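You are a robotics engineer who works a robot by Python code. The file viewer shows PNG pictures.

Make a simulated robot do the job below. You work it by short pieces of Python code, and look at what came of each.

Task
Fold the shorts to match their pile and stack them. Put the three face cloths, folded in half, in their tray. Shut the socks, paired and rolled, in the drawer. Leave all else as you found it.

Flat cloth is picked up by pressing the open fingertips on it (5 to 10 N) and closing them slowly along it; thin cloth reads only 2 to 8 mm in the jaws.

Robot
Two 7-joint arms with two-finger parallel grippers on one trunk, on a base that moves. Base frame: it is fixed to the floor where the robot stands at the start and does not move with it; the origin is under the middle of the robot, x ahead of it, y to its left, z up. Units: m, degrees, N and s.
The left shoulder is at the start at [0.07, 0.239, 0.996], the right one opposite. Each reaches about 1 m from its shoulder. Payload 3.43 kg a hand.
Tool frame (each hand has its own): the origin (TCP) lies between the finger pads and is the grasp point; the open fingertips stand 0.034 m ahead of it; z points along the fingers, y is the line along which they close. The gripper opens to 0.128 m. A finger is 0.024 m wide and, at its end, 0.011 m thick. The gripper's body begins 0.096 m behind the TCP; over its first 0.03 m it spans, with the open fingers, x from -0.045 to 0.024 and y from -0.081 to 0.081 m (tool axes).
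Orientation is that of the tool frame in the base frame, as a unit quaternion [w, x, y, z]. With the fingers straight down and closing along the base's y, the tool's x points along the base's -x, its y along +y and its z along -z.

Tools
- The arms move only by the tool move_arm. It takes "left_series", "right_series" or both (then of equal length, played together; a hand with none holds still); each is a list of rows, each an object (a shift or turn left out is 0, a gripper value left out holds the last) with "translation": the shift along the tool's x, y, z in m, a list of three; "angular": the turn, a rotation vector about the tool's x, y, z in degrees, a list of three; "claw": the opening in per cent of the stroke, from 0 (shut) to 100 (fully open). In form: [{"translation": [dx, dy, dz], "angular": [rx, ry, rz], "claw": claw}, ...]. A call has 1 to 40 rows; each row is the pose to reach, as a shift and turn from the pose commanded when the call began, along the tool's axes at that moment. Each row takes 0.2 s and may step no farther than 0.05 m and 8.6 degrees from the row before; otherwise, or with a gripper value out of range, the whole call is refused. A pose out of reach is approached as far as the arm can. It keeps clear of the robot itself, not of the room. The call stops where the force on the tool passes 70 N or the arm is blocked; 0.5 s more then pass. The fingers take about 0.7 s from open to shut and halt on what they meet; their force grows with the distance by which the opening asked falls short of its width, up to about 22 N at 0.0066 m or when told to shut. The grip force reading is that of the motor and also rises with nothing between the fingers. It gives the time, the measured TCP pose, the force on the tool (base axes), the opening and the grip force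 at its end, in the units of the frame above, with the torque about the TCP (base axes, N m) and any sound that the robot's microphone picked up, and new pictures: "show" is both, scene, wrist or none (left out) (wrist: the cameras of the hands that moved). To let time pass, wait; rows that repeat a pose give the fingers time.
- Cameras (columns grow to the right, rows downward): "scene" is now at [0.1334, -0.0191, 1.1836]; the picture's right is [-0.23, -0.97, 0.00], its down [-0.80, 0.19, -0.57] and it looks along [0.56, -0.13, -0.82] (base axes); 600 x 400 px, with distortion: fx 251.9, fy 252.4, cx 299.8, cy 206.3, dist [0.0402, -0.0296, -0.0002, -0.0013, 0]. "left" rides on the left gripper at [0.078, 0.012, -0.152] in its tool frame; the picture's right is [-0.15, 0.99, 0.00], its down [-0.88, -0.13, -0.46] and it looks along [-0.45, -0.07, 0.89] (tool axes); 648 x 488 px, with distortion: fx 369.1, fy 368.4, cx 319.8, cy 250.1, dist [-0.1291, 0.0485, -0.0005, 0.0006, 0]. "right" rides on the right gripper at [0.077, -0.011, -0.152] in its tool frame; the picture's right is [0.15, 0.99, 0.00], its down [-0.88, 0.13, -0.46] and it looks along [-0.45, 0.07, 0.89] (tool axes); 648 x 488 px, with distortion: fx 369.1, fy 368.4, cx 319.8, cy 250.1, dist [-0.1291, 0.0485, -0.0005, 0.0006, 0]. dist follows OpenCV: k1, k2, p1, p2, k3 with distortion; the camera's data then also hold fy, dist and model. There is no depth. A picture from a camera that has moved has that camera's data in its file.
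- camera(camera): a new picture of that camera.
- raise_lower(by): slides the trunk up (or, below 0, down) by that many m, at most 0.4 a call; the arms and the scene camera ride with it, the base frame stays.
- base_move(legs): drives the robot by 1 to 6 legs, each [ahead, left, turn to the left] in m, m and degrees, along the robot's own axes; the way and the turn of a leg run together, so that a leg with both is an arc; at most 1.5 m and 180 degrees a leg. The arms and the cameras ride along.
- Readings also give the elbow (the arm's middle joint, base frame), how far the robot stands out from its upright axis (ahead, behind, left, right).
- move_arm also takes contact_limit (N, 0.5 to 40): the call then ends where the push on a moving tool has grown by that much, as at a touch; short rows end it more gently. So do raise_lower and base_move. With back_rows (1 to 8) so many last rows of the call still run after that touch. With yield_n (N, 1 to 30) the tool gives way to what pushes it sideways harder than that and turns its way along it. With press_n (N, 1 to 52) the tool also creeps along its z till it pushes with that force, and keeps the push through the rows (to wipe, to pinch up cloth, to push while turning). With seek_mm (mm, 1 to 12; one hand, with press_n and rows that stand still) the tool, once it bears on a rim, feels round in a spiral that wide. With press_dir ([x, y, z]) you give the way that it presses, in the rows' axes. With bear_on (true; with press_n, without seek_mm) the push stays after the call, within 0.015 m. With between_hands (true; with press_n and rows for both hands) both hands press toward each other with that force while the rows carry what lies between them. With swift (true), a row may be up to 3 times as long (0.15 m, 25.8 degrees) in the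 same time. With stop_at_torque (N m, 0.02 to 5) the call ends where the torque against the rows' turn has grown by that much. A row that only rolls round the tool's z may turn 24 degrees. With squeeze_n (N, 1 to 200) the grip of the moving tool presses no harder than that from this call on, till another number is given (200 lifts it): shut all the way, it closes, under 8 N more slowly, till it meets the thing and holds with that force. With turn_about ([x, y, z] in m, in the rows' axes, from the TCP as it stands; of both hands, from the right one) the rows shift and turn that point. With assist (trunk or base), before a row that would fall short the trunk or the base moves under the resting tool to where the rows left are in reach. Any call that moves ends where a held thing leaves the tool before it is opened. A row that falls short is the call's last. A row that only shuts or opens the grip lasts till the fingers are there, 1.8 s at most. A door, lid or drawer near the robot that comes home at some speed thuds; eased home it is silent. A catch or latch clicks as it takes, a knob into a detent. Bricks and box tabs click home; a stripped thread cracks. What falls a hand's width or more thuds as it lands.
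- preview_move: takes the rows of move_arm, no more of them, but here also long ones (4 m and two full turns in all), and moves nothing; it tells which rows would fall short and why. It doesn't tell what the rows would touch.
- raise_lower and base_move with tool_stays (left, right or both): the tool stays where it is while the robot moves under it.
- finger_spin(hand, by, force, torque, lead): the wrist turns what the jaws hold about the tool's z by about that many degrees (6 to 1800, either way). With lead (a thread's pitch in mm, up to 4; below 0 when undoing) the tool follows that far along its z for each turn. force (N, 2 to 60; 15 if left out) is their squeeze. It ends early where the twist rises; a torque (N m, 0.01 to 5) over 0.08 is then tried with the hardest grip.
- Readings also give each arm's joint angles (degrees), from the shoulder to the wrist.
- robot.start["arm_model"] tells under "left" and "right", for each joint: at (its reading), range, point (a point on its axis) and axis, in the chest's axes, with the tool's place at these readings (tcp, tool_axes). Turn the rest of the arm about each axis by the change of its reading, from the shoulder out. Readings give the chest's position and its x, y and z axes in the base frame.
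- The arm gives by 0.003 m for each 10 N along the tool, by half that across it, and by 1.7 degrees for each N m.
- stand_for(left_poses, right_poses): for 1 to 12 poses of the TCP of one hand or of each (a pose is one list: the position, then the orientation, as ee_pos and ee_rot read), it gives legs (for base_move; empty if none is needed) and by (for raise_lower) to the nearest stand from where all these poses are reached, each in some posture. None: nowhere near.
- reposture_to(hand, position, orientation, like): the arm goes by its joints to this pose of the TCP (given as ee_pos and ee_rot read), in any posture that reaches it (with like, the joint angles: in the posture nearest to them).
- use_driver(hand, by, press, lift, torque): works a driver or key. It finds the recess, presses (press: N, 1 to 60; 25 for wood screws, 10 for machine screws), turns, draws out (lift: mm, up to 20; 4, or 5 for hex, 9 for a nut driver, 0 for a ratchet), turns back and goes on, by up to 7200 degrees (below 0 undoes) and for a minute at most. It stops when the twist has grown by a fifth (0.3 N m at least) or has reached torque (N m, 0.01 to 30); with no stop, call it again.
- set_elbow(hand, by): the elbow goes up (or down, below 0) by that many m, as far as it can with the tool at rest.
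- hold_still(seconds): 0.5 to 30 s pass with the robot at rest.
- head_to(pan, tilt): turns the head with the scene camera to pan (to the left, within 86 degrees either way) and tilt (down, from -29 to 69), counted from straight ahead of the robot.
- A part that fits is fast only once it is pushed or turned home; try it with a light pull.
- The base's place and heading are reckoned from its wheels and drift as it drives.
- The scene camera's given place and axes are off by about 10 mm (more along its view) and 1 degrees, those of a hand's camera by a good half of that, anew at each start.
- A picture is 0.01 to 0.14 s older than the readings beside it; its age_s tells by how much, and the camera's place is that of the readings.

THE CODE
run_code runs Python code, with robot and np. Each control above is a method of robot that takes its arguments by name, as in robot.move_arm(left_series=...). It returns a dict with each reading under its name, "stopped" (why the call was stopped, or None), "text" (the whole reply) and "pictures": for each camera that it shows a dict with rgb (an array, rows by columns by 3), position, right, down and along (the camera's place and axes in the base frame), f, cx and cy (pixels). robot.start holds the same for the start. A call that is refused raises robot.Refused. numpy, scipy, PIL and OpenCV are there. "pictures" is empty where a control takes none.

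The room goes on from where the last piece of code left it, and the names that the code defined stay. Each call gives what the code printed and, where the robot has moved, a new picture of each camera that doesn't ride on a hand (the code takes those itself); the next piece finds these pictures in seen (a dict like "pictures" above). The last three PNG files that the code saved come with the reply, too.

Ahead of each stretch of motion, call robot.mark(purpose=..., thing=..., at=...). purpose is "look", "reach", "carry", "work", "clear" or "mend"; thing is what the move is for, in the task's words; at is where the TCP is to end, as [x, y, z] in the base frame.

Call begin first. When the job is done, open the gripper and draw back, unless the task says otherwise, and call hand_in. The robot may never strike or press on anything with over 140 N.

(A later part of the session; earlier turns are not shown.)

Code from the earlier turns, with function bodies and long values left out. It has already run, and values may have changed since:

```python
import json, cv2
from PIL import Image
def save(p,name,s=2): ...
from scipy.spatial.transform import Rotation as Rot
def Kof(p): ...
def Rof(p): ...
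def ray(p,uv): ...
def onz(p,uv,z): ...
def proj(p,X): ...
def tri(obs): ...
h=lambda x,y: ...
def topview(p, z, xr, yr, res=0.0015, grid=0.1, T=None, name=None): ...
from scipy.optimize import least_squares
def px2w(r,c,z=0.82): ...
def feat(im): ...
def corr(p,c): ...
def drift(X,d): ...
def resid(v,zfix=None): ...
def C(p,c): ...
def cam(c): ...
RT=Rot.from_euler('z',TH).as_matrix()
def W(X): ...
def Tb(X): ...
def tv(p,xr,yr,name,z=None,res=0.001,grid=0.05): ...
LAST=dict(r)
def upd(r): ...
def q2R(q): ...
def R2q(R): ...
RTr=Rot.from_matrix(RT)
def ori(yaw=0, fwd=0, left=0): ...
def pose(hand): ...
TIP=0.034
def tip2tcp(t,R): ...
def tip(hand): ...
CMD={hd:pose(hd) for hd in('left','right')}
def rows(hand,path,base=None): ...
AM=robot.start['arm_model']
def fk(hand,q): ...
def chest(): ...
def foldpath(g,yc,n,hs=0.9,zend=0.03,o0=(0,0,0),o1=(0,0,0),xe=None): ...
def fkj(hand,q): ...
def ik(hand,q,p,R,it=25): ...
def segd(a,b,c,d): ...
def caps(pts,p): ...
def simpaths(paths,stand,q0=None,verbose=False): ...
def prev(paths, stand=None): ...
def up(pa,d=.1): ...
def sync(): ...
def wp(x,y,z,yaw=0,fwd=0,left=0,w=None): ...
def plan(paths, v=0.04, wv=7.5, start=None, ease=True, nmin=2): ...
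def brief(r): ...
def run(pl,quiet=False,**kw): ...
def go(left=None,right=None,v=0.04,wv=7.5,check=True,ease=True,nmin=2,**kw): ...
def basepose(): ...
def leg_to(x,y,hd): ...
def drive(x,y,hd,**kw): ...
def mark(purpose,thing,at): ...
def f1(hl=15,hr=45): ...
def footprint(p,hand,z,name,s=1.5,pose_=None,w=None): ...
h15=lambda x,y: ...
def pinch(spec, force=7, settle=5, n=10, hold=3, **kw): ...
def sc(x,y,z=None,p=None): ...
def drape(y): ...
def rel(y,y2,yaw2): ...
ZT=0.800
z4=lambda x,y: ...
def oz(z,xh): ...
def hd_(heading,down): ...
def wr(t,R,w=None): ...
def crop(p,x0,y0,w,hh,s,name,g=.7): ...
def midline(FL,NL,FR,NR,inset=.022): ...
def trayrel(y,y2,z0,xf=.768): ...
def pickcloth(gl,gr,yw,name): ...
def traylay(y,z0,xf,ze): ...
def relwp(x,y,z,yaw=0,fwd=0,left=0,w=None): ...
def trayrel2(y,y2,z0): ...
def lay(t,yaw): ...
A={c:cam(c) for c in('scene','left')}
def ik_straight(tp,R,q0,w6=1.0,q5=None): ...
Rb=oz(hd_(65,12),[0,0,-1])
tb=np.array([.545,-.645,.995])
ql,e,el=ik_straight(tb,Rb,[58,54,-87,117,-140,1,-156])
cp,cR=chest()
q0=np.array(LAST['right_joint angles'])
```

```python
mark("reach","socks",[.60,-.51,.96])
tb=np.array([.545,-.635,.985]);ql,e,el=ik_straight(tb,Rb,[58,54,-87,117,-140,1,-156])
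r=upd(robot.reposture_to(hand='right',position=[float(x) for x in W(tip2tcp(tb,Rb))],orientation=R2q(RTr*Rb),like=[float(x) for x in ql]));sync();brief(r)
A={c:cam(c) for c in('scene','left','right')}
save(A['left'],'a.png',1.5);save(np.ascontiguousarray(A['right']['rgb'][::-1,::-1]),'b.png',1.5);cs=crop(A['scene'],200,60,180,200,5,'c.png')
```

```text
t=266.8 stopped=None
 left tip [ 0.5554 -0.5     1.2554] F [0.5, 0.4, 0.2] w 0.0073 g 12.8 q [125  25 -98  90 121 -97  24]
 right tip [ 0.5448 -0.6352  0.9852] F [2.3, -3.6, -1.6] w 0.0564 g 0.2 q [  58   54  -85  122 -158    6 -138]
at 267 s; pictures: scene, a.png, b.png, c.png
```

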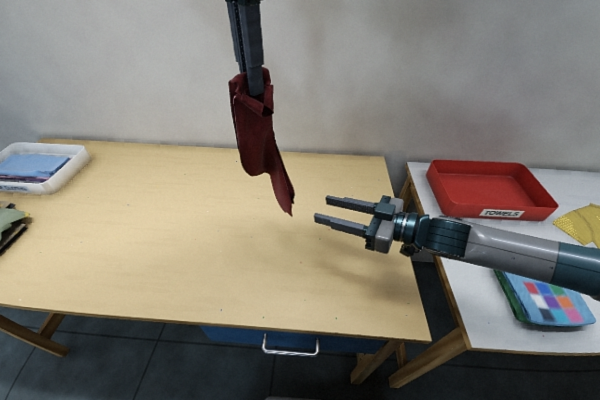

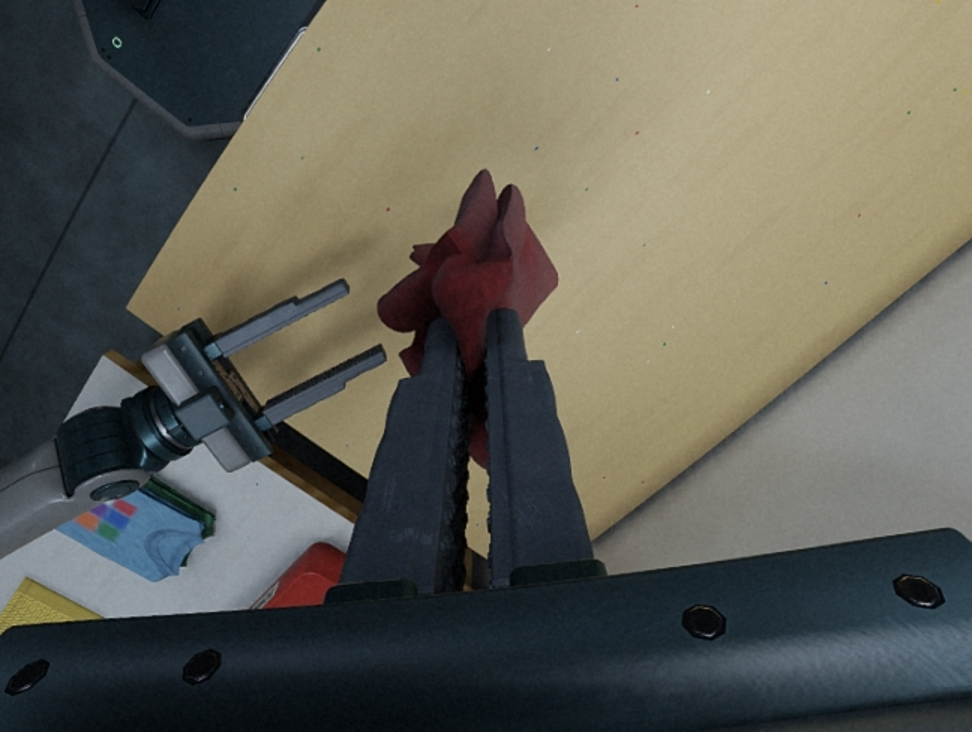

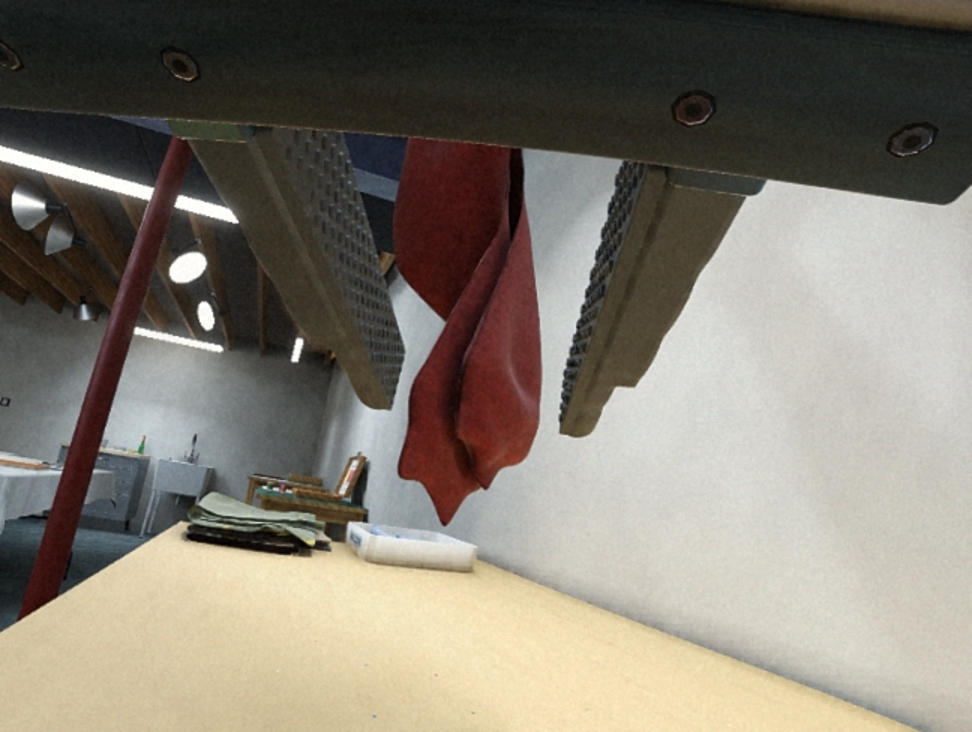

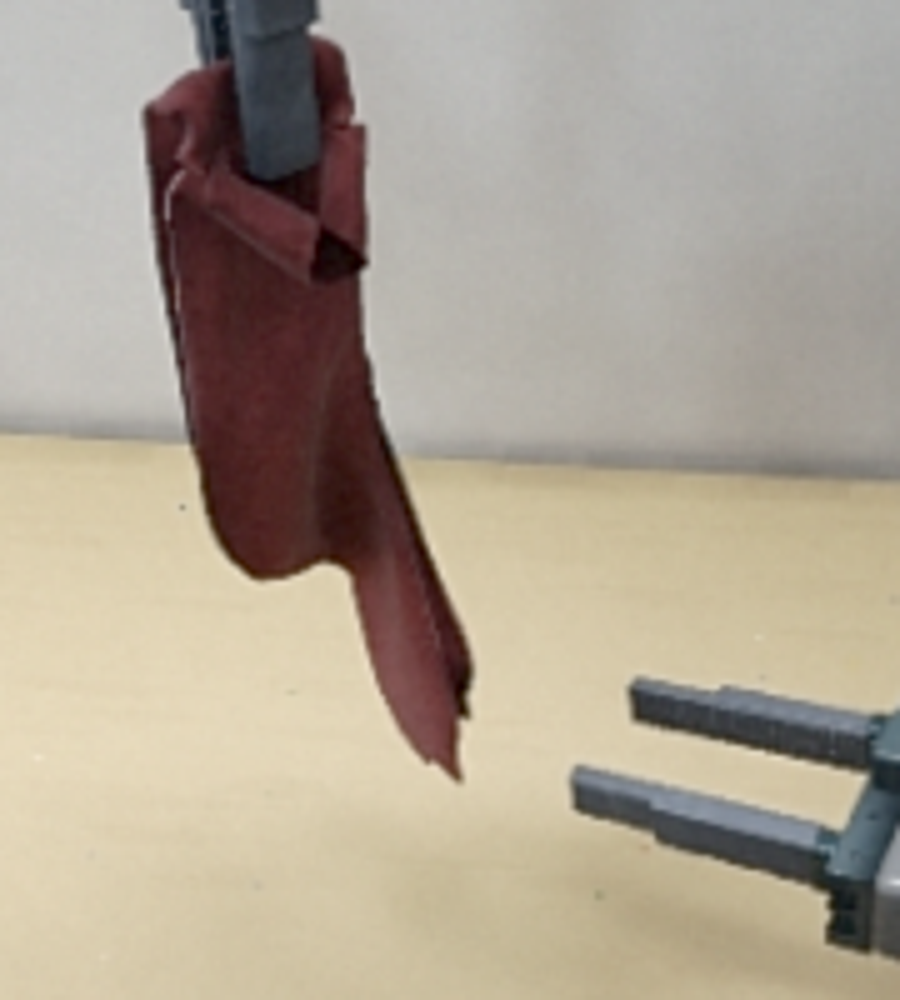

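```python
A={c:cam(c) for c in('scene','left','right')}
def cropf(p,x0,y0,w,hh,s,name,g=.6):
    im=p['rgb'][::-1,::-1][y0:y0+hh,x0:x0+w].astype(float);save((255*(im/255)**g).astype(np.uint8),name,s)
    H_,W_=p['rgb'].shape[:2]
    return lambda x,y:(W_-1-((x+.5)/s-.5+x0),H_-1-((y+.5)/s-.5+y0))
cr=cropf(A['right'],240,85,150,280,4,'a.png');cs=crop(A['scene'],250,140,70,85,12,'b.png',.6);cl=crop(A['left'],240,100,150,160,6,'c.png',.6)
```

```text
at 270 s; pictures: a.png, b.png, c.png
```

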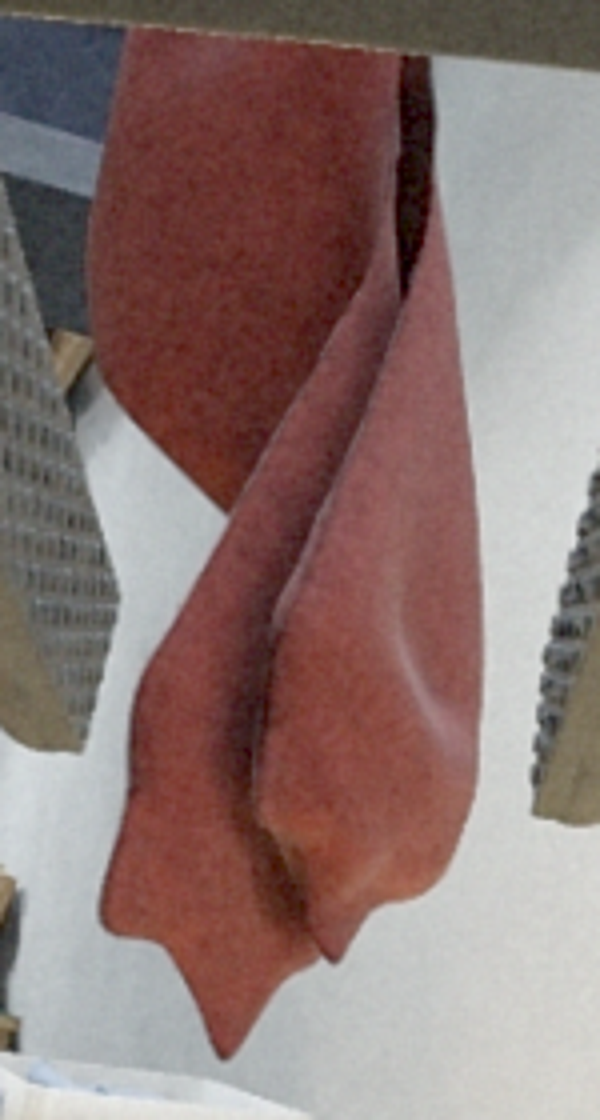

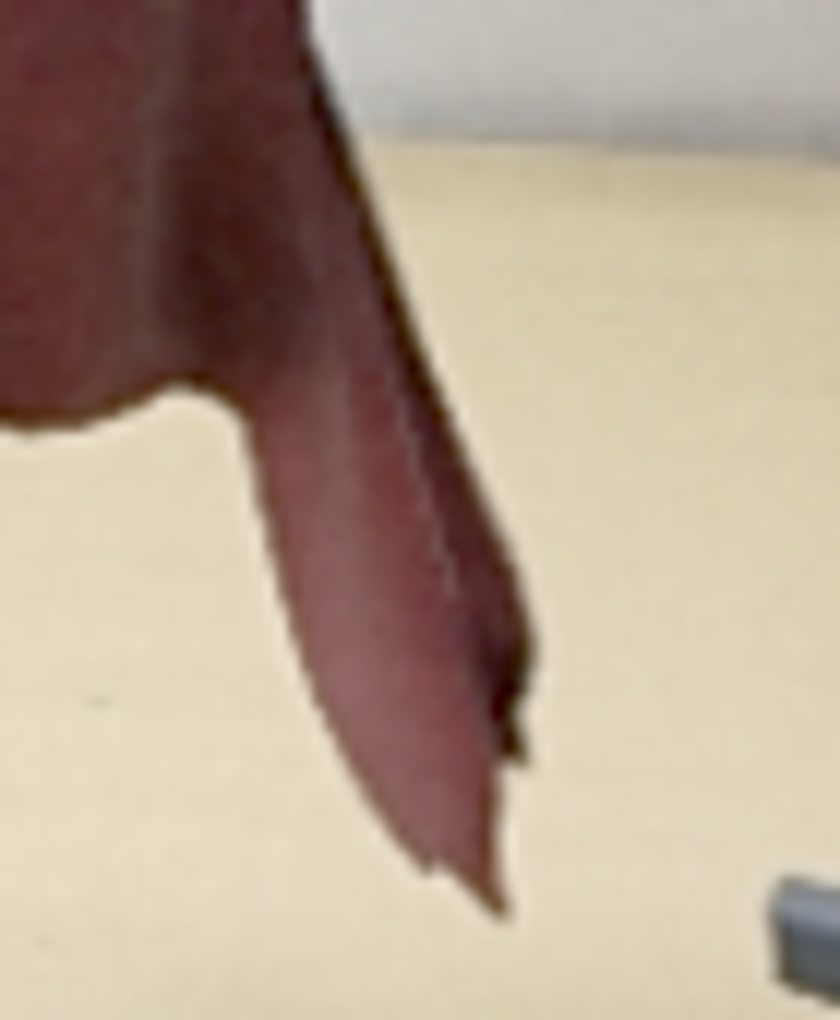

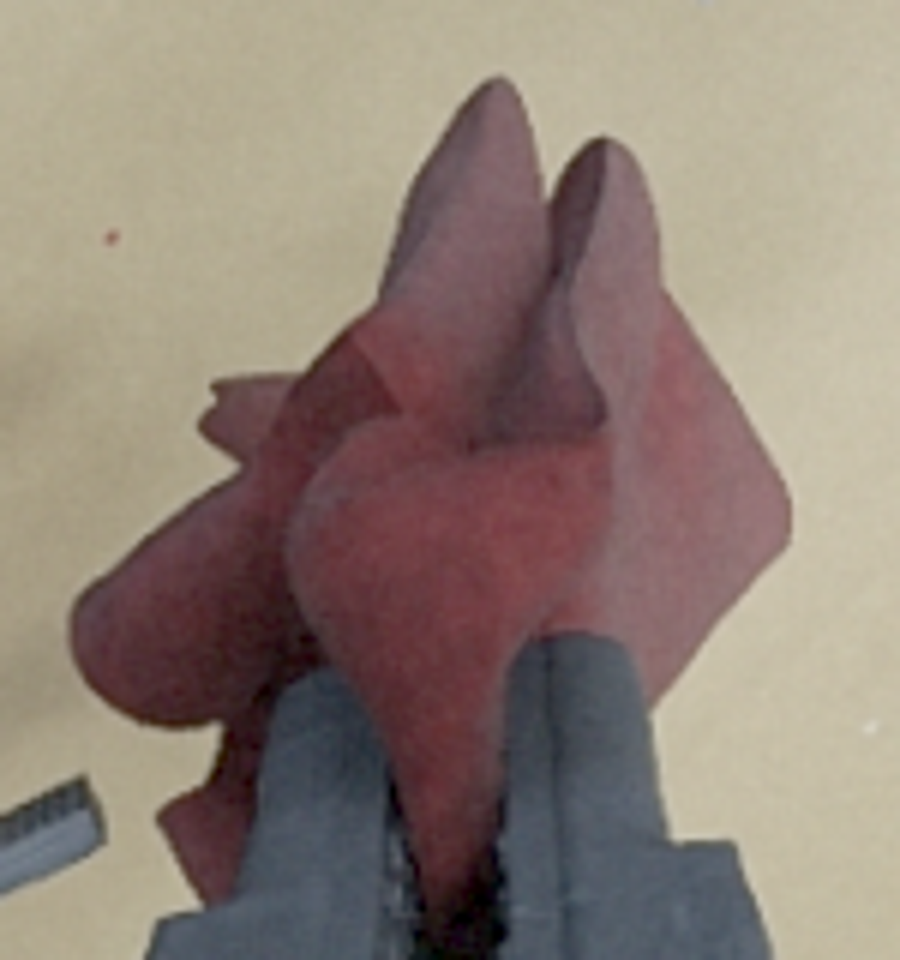

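```python
for nm,a,b in[('A inner tip',(104,932),(508,922)),('A heel tip',(226,1060),(428,874)),('A inner shoulder',(140,680),(470,640)),('B inner tip',(262,820),(524,768)),('B shoulder',(275,625),(535,650)),('heel',(95,370),(30,428))]:
    X,e=tri([(A['right'],cr(*a)),(A['scene'],cs(*b))]);print(nm,Tb(X),e)
X,e=tri([(A['right'],cr(104,932)),(A['left'],cl(200,428))]);print(Tb(X),e)
X,e=tri([(A['right'],cr(226,1060)),(A['left'],cl(212,385))]);print(Tb(X),e)
# depth of the other features along their rays, for trial headings
for nm,a in[('B heel tip',(335,965)),('B heel shoulder',(440,885)),('B heel edge',(482,650))]:
    d=RT.T@ray(A['right'],cr(*a))[0];o=Tb(A['right']['position']);print(nm,[(o+d*t).round(3) for t in(.30,.33,.36)])
```

```text
A inner tip [ 0.5381 -0.5622  0.9554] [0.0013, 0.0013]
A heel tip [ 0.5697 -0.5416  0.935 ] [0.0003, 0.0003]
A inner shoulder [ 0.5489 -0.5499  1.0112] [0.0135, 0.0135]
B inner tip [ 0.5622 -0.564   0.9787] [0.0006, 0.0006]
B shoulder [ 0.5592 -0.5661  1.0149] [0.0019, 0.0019]
heel [ 0.5323 -0.4781  1.0898] [0.0018, 0.0018]
[ 0.5387 -0.5723  0.9549] [0.0041, 0.0041]
[ 0.549  -0.5724  0.9352] [0.0094, 0.0094]
B heel tip [array([ 0.59 , -0.538,  0.955]), array([ 0.602, -0.51 ,  0.956]), array([ 0.614, -0.483,  0.957])]
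B heel shoulder [array([ 0.607, -0.546,  0.974]), array([ 0.62 , -0.52 ,  0.976]), array([ 0.633, -0.493,  0.979])]
B heel edge [array([ 0.606, -0.555,  1.021]), array([ 0.619, -0.529,  1.028]), array([ 0.632, -0.503,  1.036])]
at 270 s; pictures: none, as the robot has not moved
```

```python
def rollrows(p,R,tot,step=60): return [(p,R*Rot.from_euler('z',a,degrees=True)) for a in np.arange(step,tot+1,step)]
def rollprev(pre,tot=660,step=30):
    # rotation vectors must stay continuous, so build the rows by hand
    p0,R0=CMD['right'];rw=rows('right',pre);p,R=pre[-1][:2] if pre else (p0,R0)
    if not pre:
        rw=[{'angular':[0,0,float(a)]} for a in np.arange(step,tot+1,step)]
    else: rw+=rows('right',rollrows(p,R,tot,step))
    try: return robot.preview_move(right_series=rw)['text']
    except robot.Refused as e: return 'REF '+str(e)
print(rollprev([]))
for tp,hd,dn in[([.60,-.66,1.0],63,25),([.58,-.60,1.02],65,15),([.60,-.56,.95],65,15)]:
    R=oz(hd_(hd,dn),[0,0,-1]);print(tp,*ik_straight(np.array(tp),R,LAST['right_joint angles']));print(rollprev([wr(tp,R)],tot=630))
```

```text
REF 420.0 is not a number from -400 to 400
[0.6, -0.66, 1.0] [  93.5   49.8 -117.1  116.9 -163.4    5.5 -113.9] 0.0 [ 0.346 -1.153  1.249]
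right hand would fall short: row 7, 8, 9, 10, 11, 19, 20, 21, 22 (row 7: joint 5, 7 at its end (1 is at the shoulder); short by 0.001 m and 126.0 degrees; another posture of the arm reaches the last pose; with assist the robot looks for a place from which the rows are in reach)
[0.58, -0.6, 1.02] [  74.2   48.2  -95.8  119.1 -164.     9.3 -122.3] 0.01 [ 0.343 -1.143  1.158]
right hand would fall short: row 8, 9, 10, 11, 12, 20, 21, 22 (row 8: joint 5, 7 at its end (1 is at the shoulder); short by 0.001 m and 101.0 degrees; another posture of the arm reaches the last pose; with assist the robot looks for a place from which the rows are in reach)
[0.6, -0.56, 0.95] [  63.5   40.6  -90.7  109.7 -164.     8.1 -129.9] 0.01 [ 0.356 -1.099  1.091]
right hand would fall short: row 8, 9, 10, 11, 12, 20, 21, 22 (row 8: joint 5, 7 at its end (1 is at the shoulder); short by 0.002 m and 108.0 degrees; another posture of the arm reaches the last pose; with assist the robot looks for a place from which the rows are in reach)
at 273 s; pictures: scene
```

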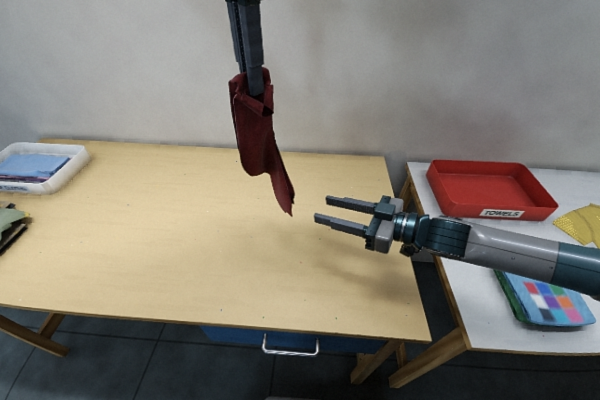

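```python
print(rollprev([],tot=390))
p,R=CMD['right']
for tot in(-20,-35,-60): print(tot,robot.preview_move(right_series=[{'angular':[0,0,float(tot)]}])['text'][:200])
```

```text
every row is in reach
-20 every row is in reach
-35 every row is in reach
-60 right hand would fall short: row 1 (row 1: joint 5, 7 at its end (1 is at the shoulder); short by 0.002 m and 19.0 degrees; another posture of the arm reaches the last pose; with assist the robot look
at 276 s; pictures: scene
```

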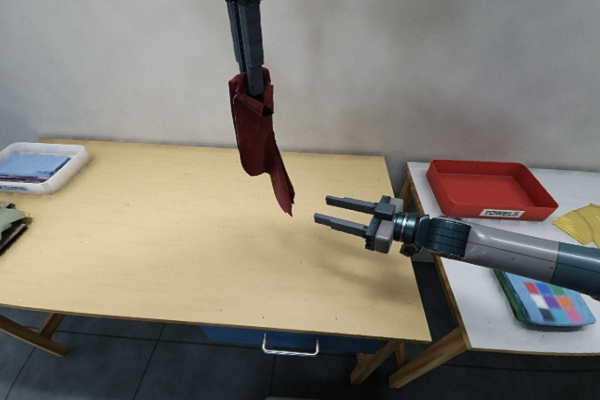

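```python
zb=hd_(63,25);Rb=oz(zb,[0,0,-1]);ctr=np.array([.594,-.5275,.994])
mark("reach","socks",ctr+zb*(.02-TIP))
r=go(left=[wp(.555,-.50,ZT+.455,-15)],right=[wr(ctr-zb*.085,Rb,.06)],wv=4,v=.02)
```

```text
t=278.4 stopped=None
 left tip [ 0.5551 -0.4995  1.2545] F [0.6, 0.0, -0.1] w 0.0073 g 12.7 q [ 127   25 -103   90  124  -94   47]
 right tip [ 0.5595 -0.5957  1.0301] F [1.4, -3.2, -1.4] w 0.0594 g 0.0 q [  78   47  -92  126 -140   27 -140]
 left joints allow a turn about the tool's z of: [230.0, -150.0]
 right joints allow a turn about the tool's z of: [360.0, -60.0]
at 278 s; pictures: scene
```

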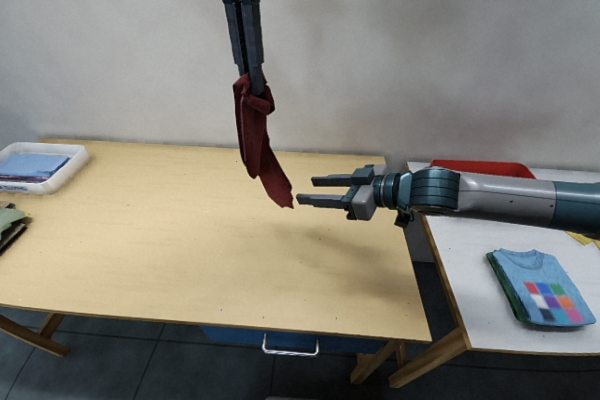

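```python
A={c:cam(c) for c in('scene','left','right')}
def showpts(p,pts,col=(0,255,0)):
    q=dict(p);im=p['rgb'].copy()
    for u in proj(p,W(np.array(pts))): cv2.circle(im,(int(round(u[0])),int(round(u[1]))),1,col,-1)
    q['rgb']=im;return q
line=[ctr+zb*t for t in(-.045,-.02,0,.02)]
cr=cropf(showpts(A['right'],line),200,85,240,280,4,'a.png');cs=crop(showpts(A['scene'],line),240,130,100,95,10,'b.png',.6)
```

```text
at 280 s; pictures: a.png, b.png
```

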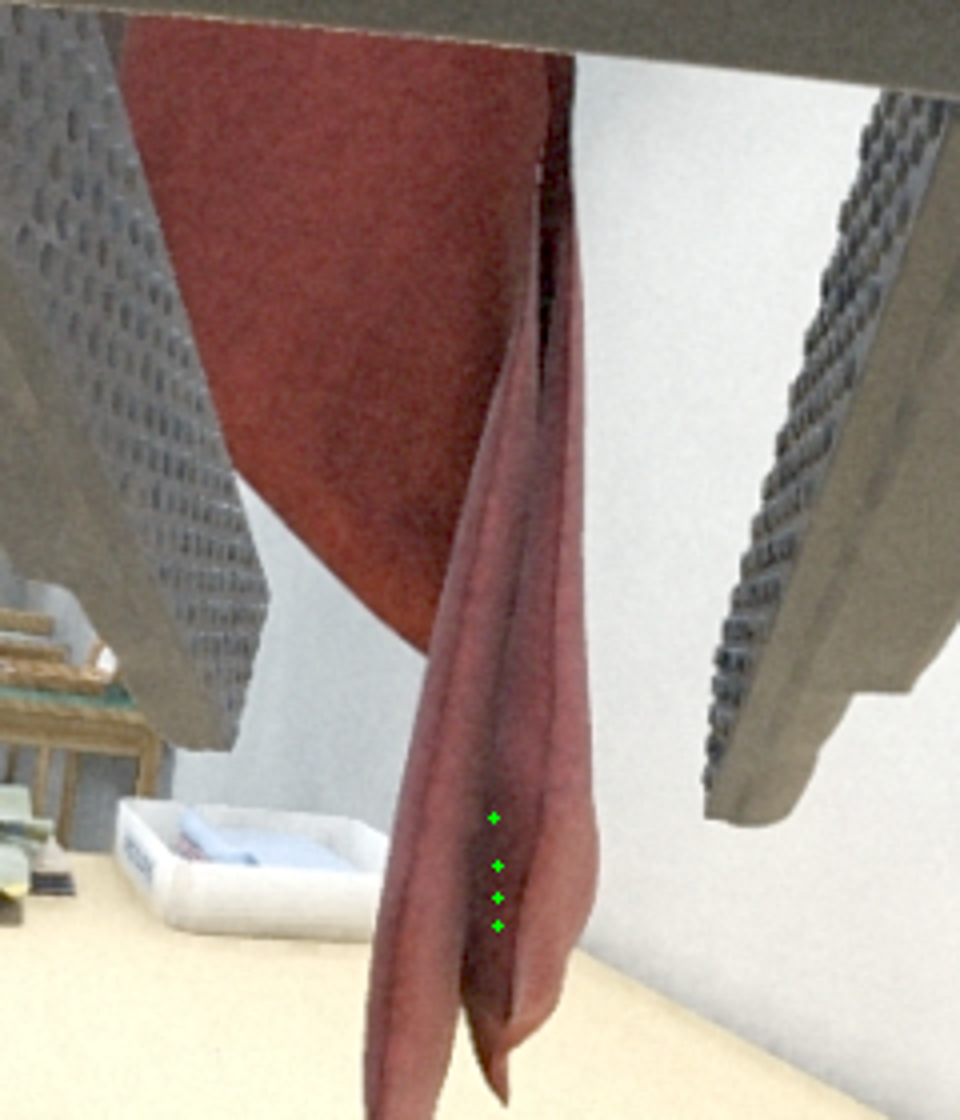

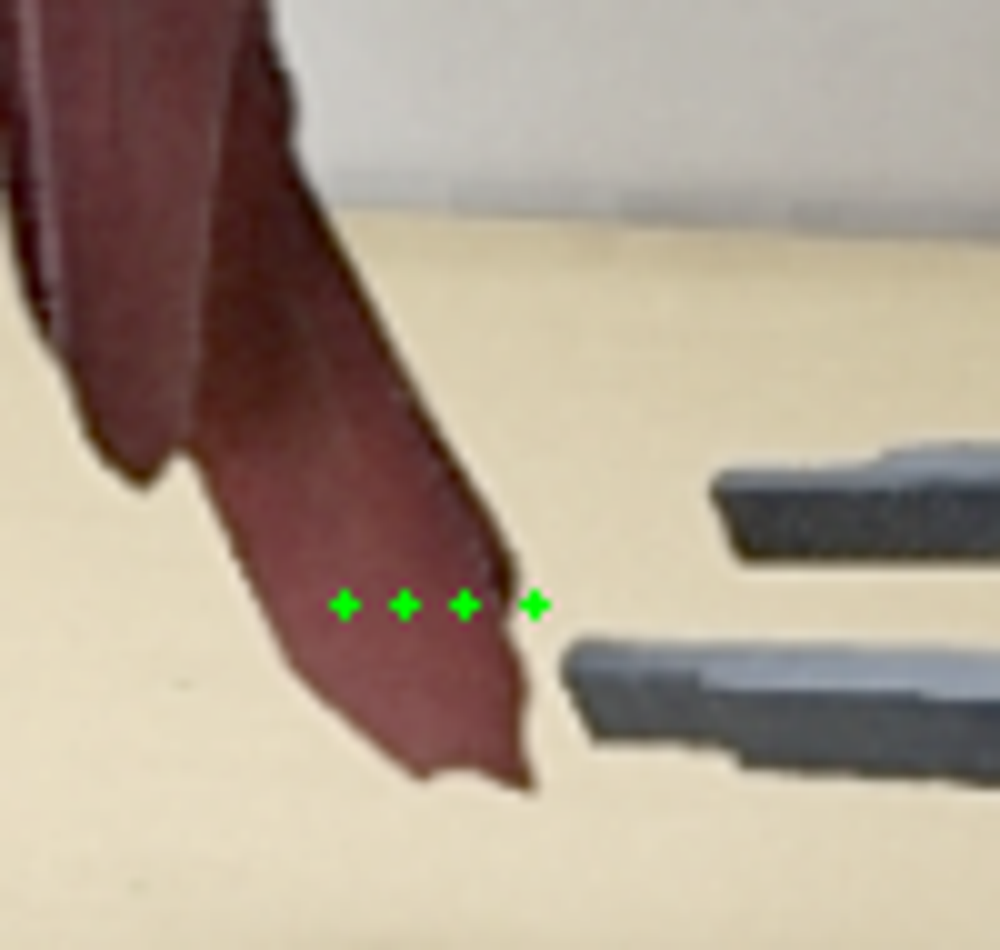

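```python
nn=np.array([-np.sin(np.radians(63)),np.cos(np.radians(63)),0]);ub=np.cross(zb,nn);ub*=np.sign(ub[2])
c2=ctr+nn*.004-ub*.004
r=go(right=[wr(c2+zb*.022,Rb,.06)],v=.022,quiet=True)
p,R=CMD['right'];r=run({'right':[(p,R,w) for w in(.045,.03,.016,.005,0,0)]})
A={c:cam(c) for c in('scene','left','right')}
cr=cropf(A['right'],170,85,300,340,3,'a.png');cs=crop(A['scene'],220,110,140,125,7,'b.png',.6)
```

```text
t=290.5 stopped=None
 left tip [ 0.5548 -0.4994  1.2546] F [0.7, -0.1, 0.0] w 0.0073 g 12.7 q [ 127   25 -103   90  124  -94   48]
 right tip [ 0.5988 -0.5094  0.9807] F [1.0, -3.2, -0.9] w 0.0043 g 22.0 q [  72   34  -90  114 -145   28 -139]
 right joints allow a turn about the tool's z of: [290.0, -60.0]
at 291 s; pictures: scene, a.png, b.png
```

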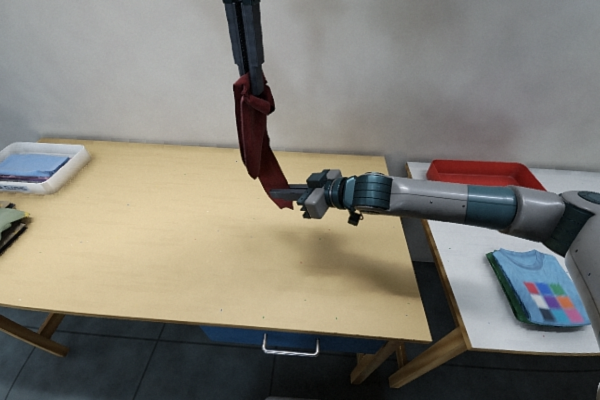

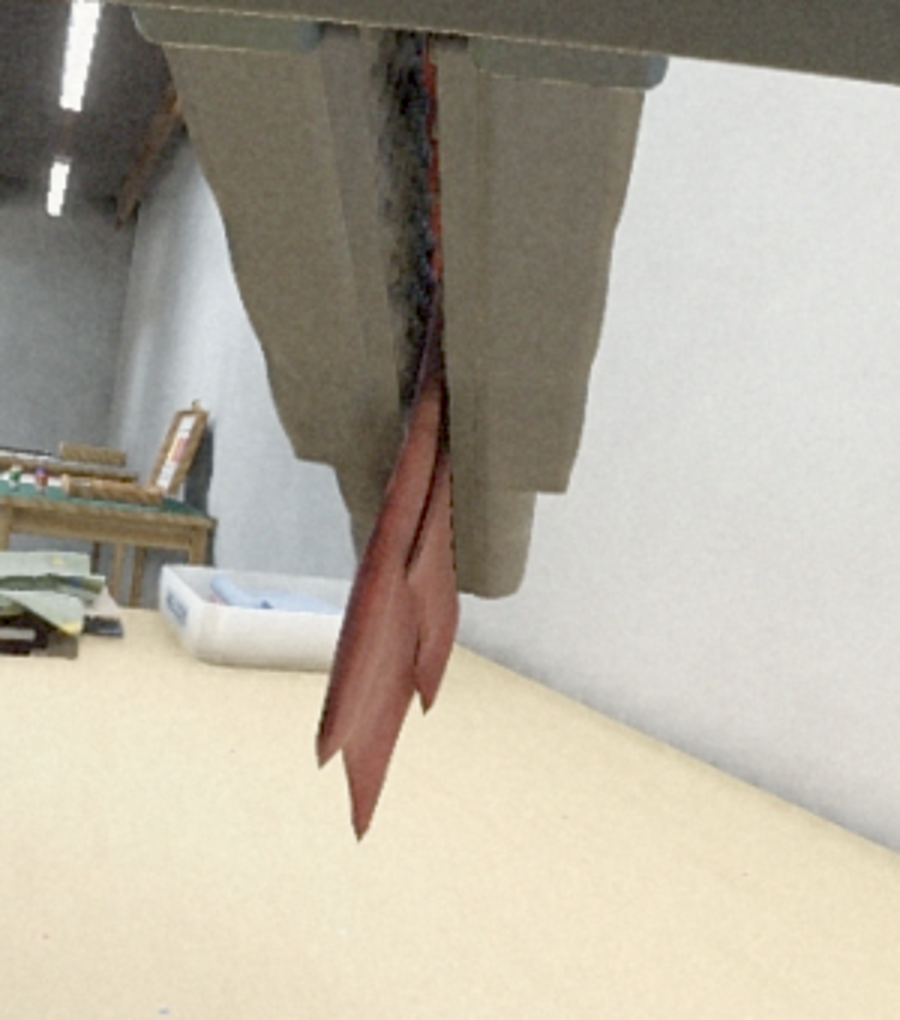

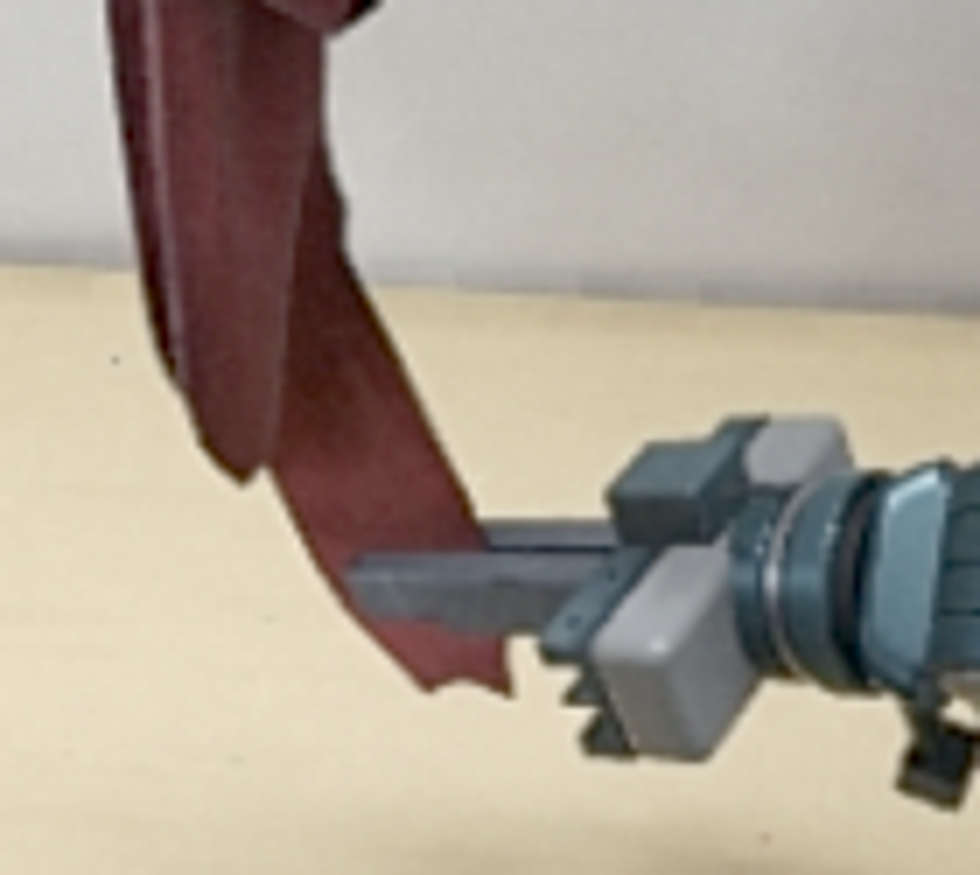

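```python
def straight_tip(hd,dn,z,x=None,y=None):
    # tip place on the straight-wrist surface
    cp,cR=chest();zd=hd_(hd,dn)
    def f(q4):
        q=np.r_[q4,0,0,0];p,R,pts=fk('right',q);t=cR@(p+R@[0,0,TIP])+cp
        return np.r_[(cR@R[:,2]-zd)*.3,t[2]-z,(t[0]-x) if x is not None else (t[1]-y)]
    s=least_squares(f,[70,40,-85,110]);q=np.r_[s.x,0,0,0];p,R,pts=fk('right',q)
    return (cR@(p+R@[0,0,TIP])+cp).round(3),s.x.round(0),(cR@pts[3]+cp).round(3),np.abs(s.fun).max().round(4)
for hd,dn,z,x in[(63,-3,1.16,.62),(70,-3,1.16,.58),(70,-3,1.16,.62),(70,-20,1.18,.56),(70,-30,1.22,.53),(70,-30,1.25,.55),(70,0,1.0,.56)]:
    print(hd,dn,*straight_tip(hd,dn,z,x=x))
```

```text
63 -3 [ 0.62  -0.634  1.16 ] [ 66.  52. -75. 117.] [ 0.317 -1.16   1.136] 0.0
70 -3 [ 0.58  -0.577  1.16 ] [ 69.  47. -79. 119.] [ 0.343 -1.136  1.136] 0.0
70 -3 [ 0.62 -0.53  1.16] [ 71.  39. -80. 111.] [ 0.383 -1.089  1.136] 0.0
70 -20 [ 0.56  -0.498  1.18 ] [ 46.  29. -59. 116.] [ 0.337 -1.03   0.989] 0.0
70 -30 [ 0.53  -0.458  1.22 ] [ 39.  18. -53. 117.] [ 0.324 -0.953  0.935] 0.0
70 -30 [ 0.55  -0.484  1.25 ] [ 43.  22. -51. 117.] [ 0.342 -0.977  0.963] 0.0
70 0 [ 0.56  -0.517  1.   ] [ 50.  37. -76. 111.] [ 0.327 -1.077  1.018] 0.0
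at 291 s; pictures: none, as the robot has not moved
```

```python
def RB(hd,dn,roll=0): return oz(hd_(hd,dn),[0,0,-1])*Rot.from_euler('z',roll,degrees=True)
mark("work","socks",[.59,-.585,1.16])
r=go(left=[wp(.475,-.48,1.195,-45),wp(.425,-.48,1.09,-75),wp(.455,-.505,.975,-100)],
     right=[wr([.60,-.525,1.03],RB(65,16)),wr([.60,-.54,1.10],RB(68,6)),wr([.60,-.553,1.16],RB(70,-3))],v=.03,wv=7)
A={c:cam(c) for c in('scene',)};cs=crop(A['scene'],170,80,240,220,4,'a.png',.7)
```

```text
t=294.1 stopped=None
 left tip [ 0.4541 -0.5056  0.9755] F [1.8, -0.2, 2.0] w 0.0069 g 12.1 q [ 101   31 -103  124   94  -78   -8]
 right tip [ 0.5994 -0.5543  1.1598] F [1.4, -3.4, -4.5] w 0.0043 g 22.3 q [  69   43  -78  116 -146    1 -140]
 left joints allow a turn about the tool's z of: [160.0, -180.0]
 right joints allow a turn about the tool's z of: [360.0, -50.0]
at 294 s; pictures: scene, a.png
```

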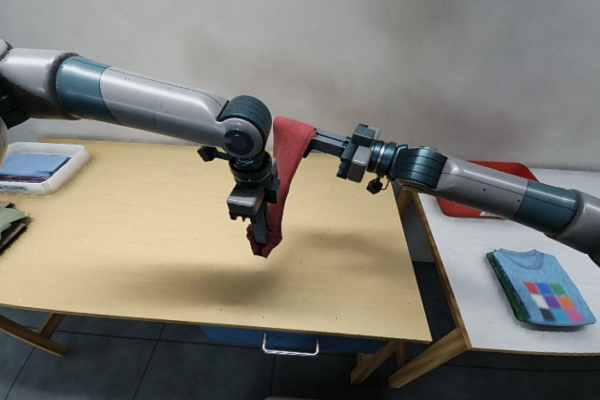

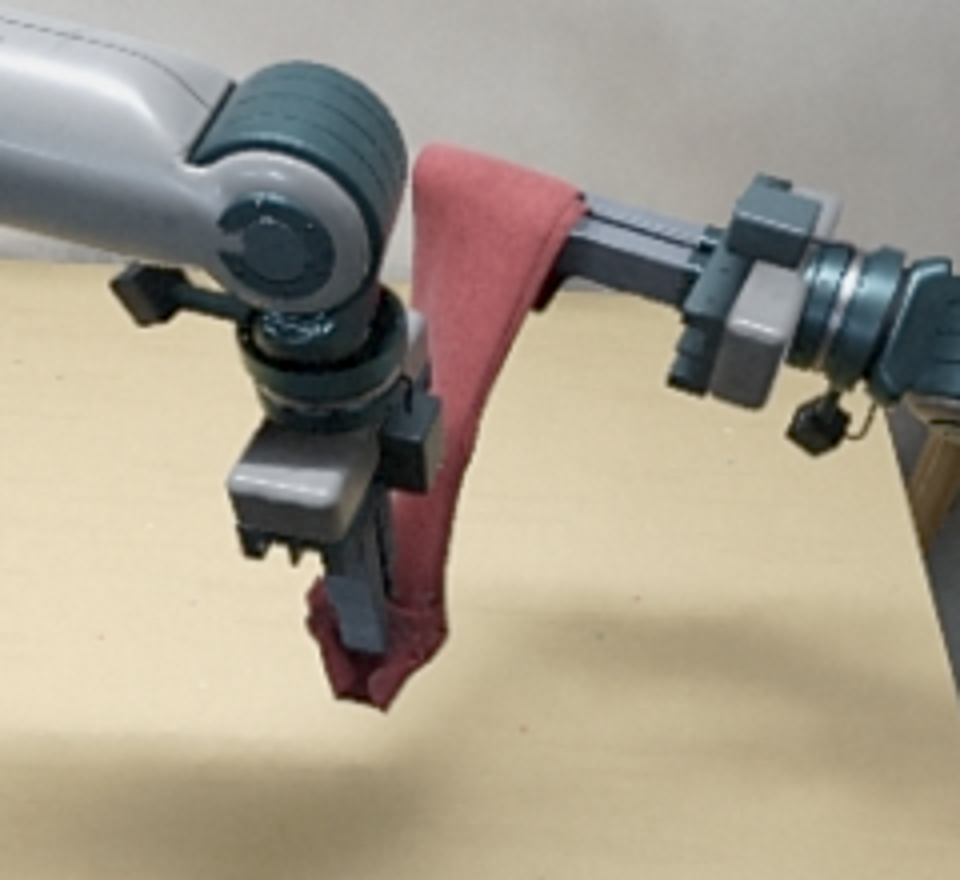

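```python
mark("clear","socks",[.52,-.33,1.10])
r=go(left=[wp(.472,-.508,.968,-100,5),wp(.472,-.508,.968,-100,5,w=.045),wp(.46,-.46,1.02,-103,3),wp(.52,-.33,1.07,-108,0,w=.07)],v=.035)
```

```text
t=297.3 stopped=None
 left tip [ 0.5203 -0.3294  1.0705] F [0.4, -0.2, 0.2] w 0.0683 g 0.1 q [ 110   51 -101  113  103  -90  -47]
 right tip [ 0.5992 -0.5533  1.1601] F [2.7, -4.4, -2.2] w 0.0043 g 22.3 q [  69   43  -78  116 -146    1 -140]
 left joints allow a turn about the tool's z of: [120.0, -220.0]
at 297 s; pictures: scene
```

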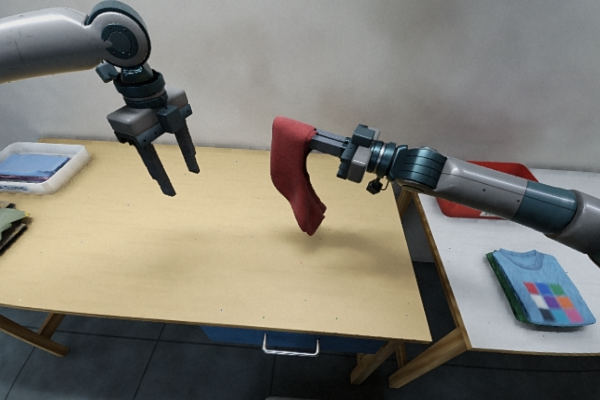

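```python
A={c:cam(c) for c in('scene','left','right')};cs=crop(A['scene'],200,80,200,220,4.5,'a.png',.7);save(A['left'],'b.png',1.2);save(np.ascontiguousarray(A['right']['rgb'][::-1,::-1]),'c.png',1.2)
```

```text
at 298 s; pictures: a.png, b.png, c.png
```

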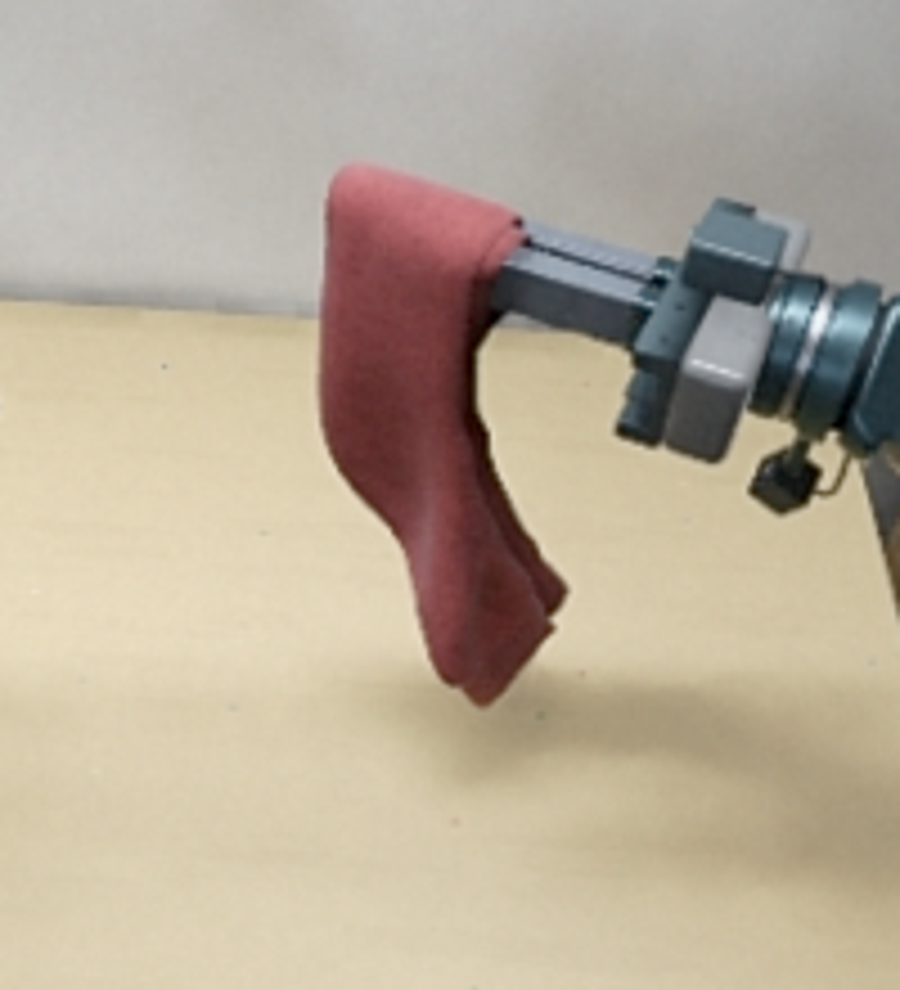

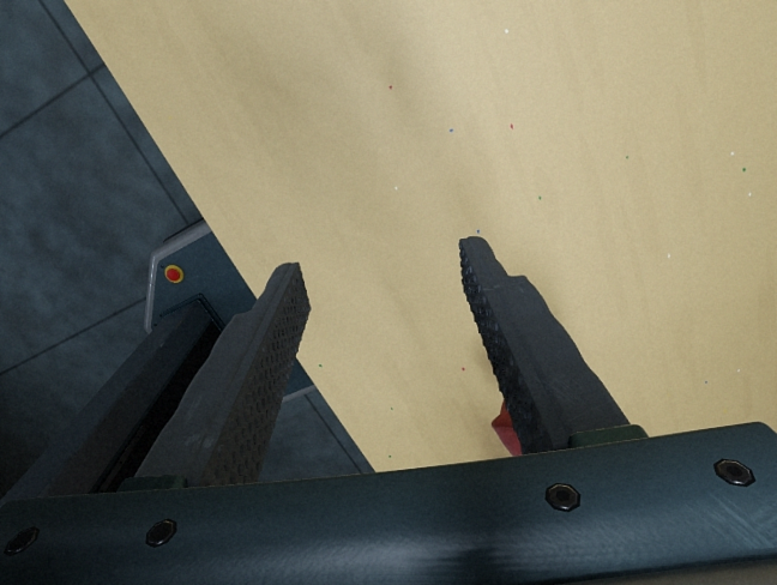

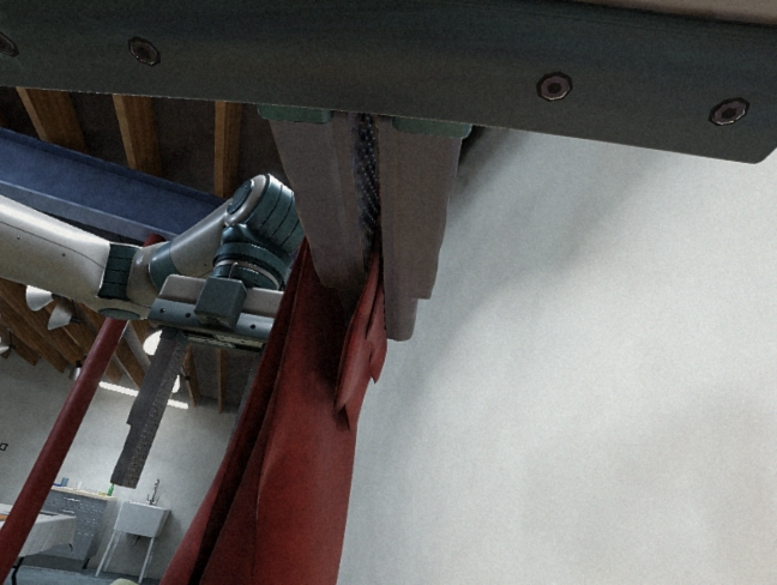

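```python
def sideview(p,off,name,ar=(-.16,.12),br=(-.36,.08),res=.0005):
    t=tip('right');z=pose('right')[1].apply([0,0,1]);n=np.cross([0,0,1],z);n/=np.linalg.norm(n);u=np.cross(z,n)
    a=np.arange(ar[1],ar[0],-res);b=np.arange(br[1],br[0],-res);Aa,Bb=np.meshgrid(a,b)
    X=t+n*off+Aa[...,None]*z+Bb[...,None]*u;uv=proj(p,W(X.reshape(-1,3))).reshape(*Aa.shape,2).astype(np.float32)
    im=cv2.remap((255*(p['rgb']/255.)**.75).astype(np.uint8),uv[...,0],uv[...,1],cv2.INTER_CUBIC)
    for x in np.arange(-.15,.11,.05):
        c=int((ar[1]-x)/res);cv2.line(im,(c,0),(c,im.shape[0]),(0,255,0) if abs(x)<1e-6 else (255,255,255),1);cv2.putText(im,'%.2f'%x,(c+2,12),0,.4,(0,0,255),1)
    for y in np.arange(-.35,.06,.05):
        c=int((br[1]-y)/res);cv2.line(im,(0,c),(im.shape[1],c),(0,255,0) if abs(y)<1e-6 else (255,255,255),1);cv2.putText(im,'%.2f'%y,(2,c-2),0,.4,(0,0,255),1)
    Image.fromarray(im).save(name)
sideview(A['scene'],.022,'a.png')
```

```text
at 298 s; pictures: a.png
```

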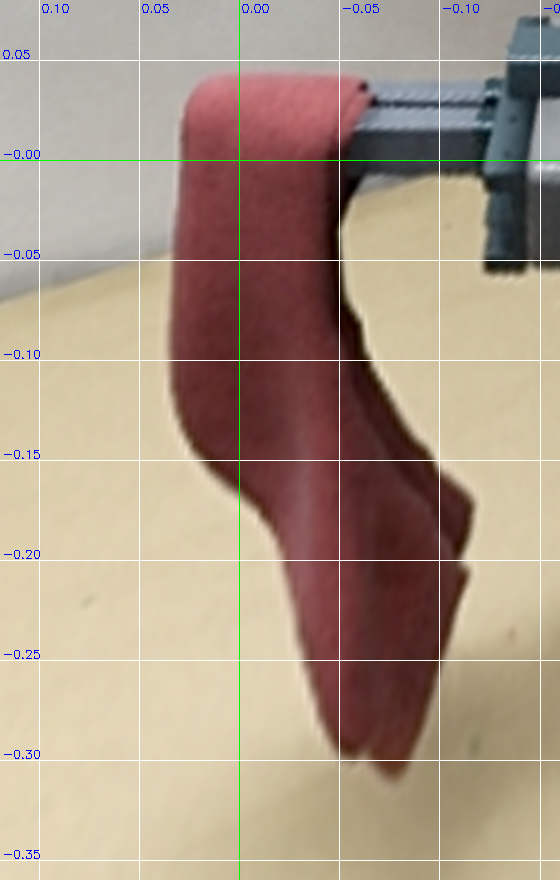

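```python
def roll(tot,step=15):
    n=int(np.ceil(abs(tot)/step))+1;sp=np.ones(n);sp[0]=sp[-1]=.5;a=np.cumsum(sp)/sp.sum()*tot
    r=upd(robot.move_arm(right_series=[{'angular':[0,0,float(x)]} for x in a]));sync();brief(r);return r
mark("work","socks",pose('right')[0])
r=roll(230)
A={c:cam(c) for c in('scene','right')};sideview(A['scene'],.022,'a.png');save(A['right'],'b.png',1.3)
```

```text
t=303.2 stopped=None
 left tip [ 0.5204 -0.3294  1.0705] F [0.1, -0.1, 0.4] w 0.0683 g 0.1 q [ 110   51 -101  114  103  -90  -47]
 right tip [ 0.5991 -0.5537  1.1601] F [3.4, -4.4, -1.8] w 0.0043 g 22.4 q [ 51  37 -53 116 -97  19  33]
 right joints allow a turn about the tool's z of: [140.0, -280.0]
at 303 s; pictures: scene, a.png, b.png
```

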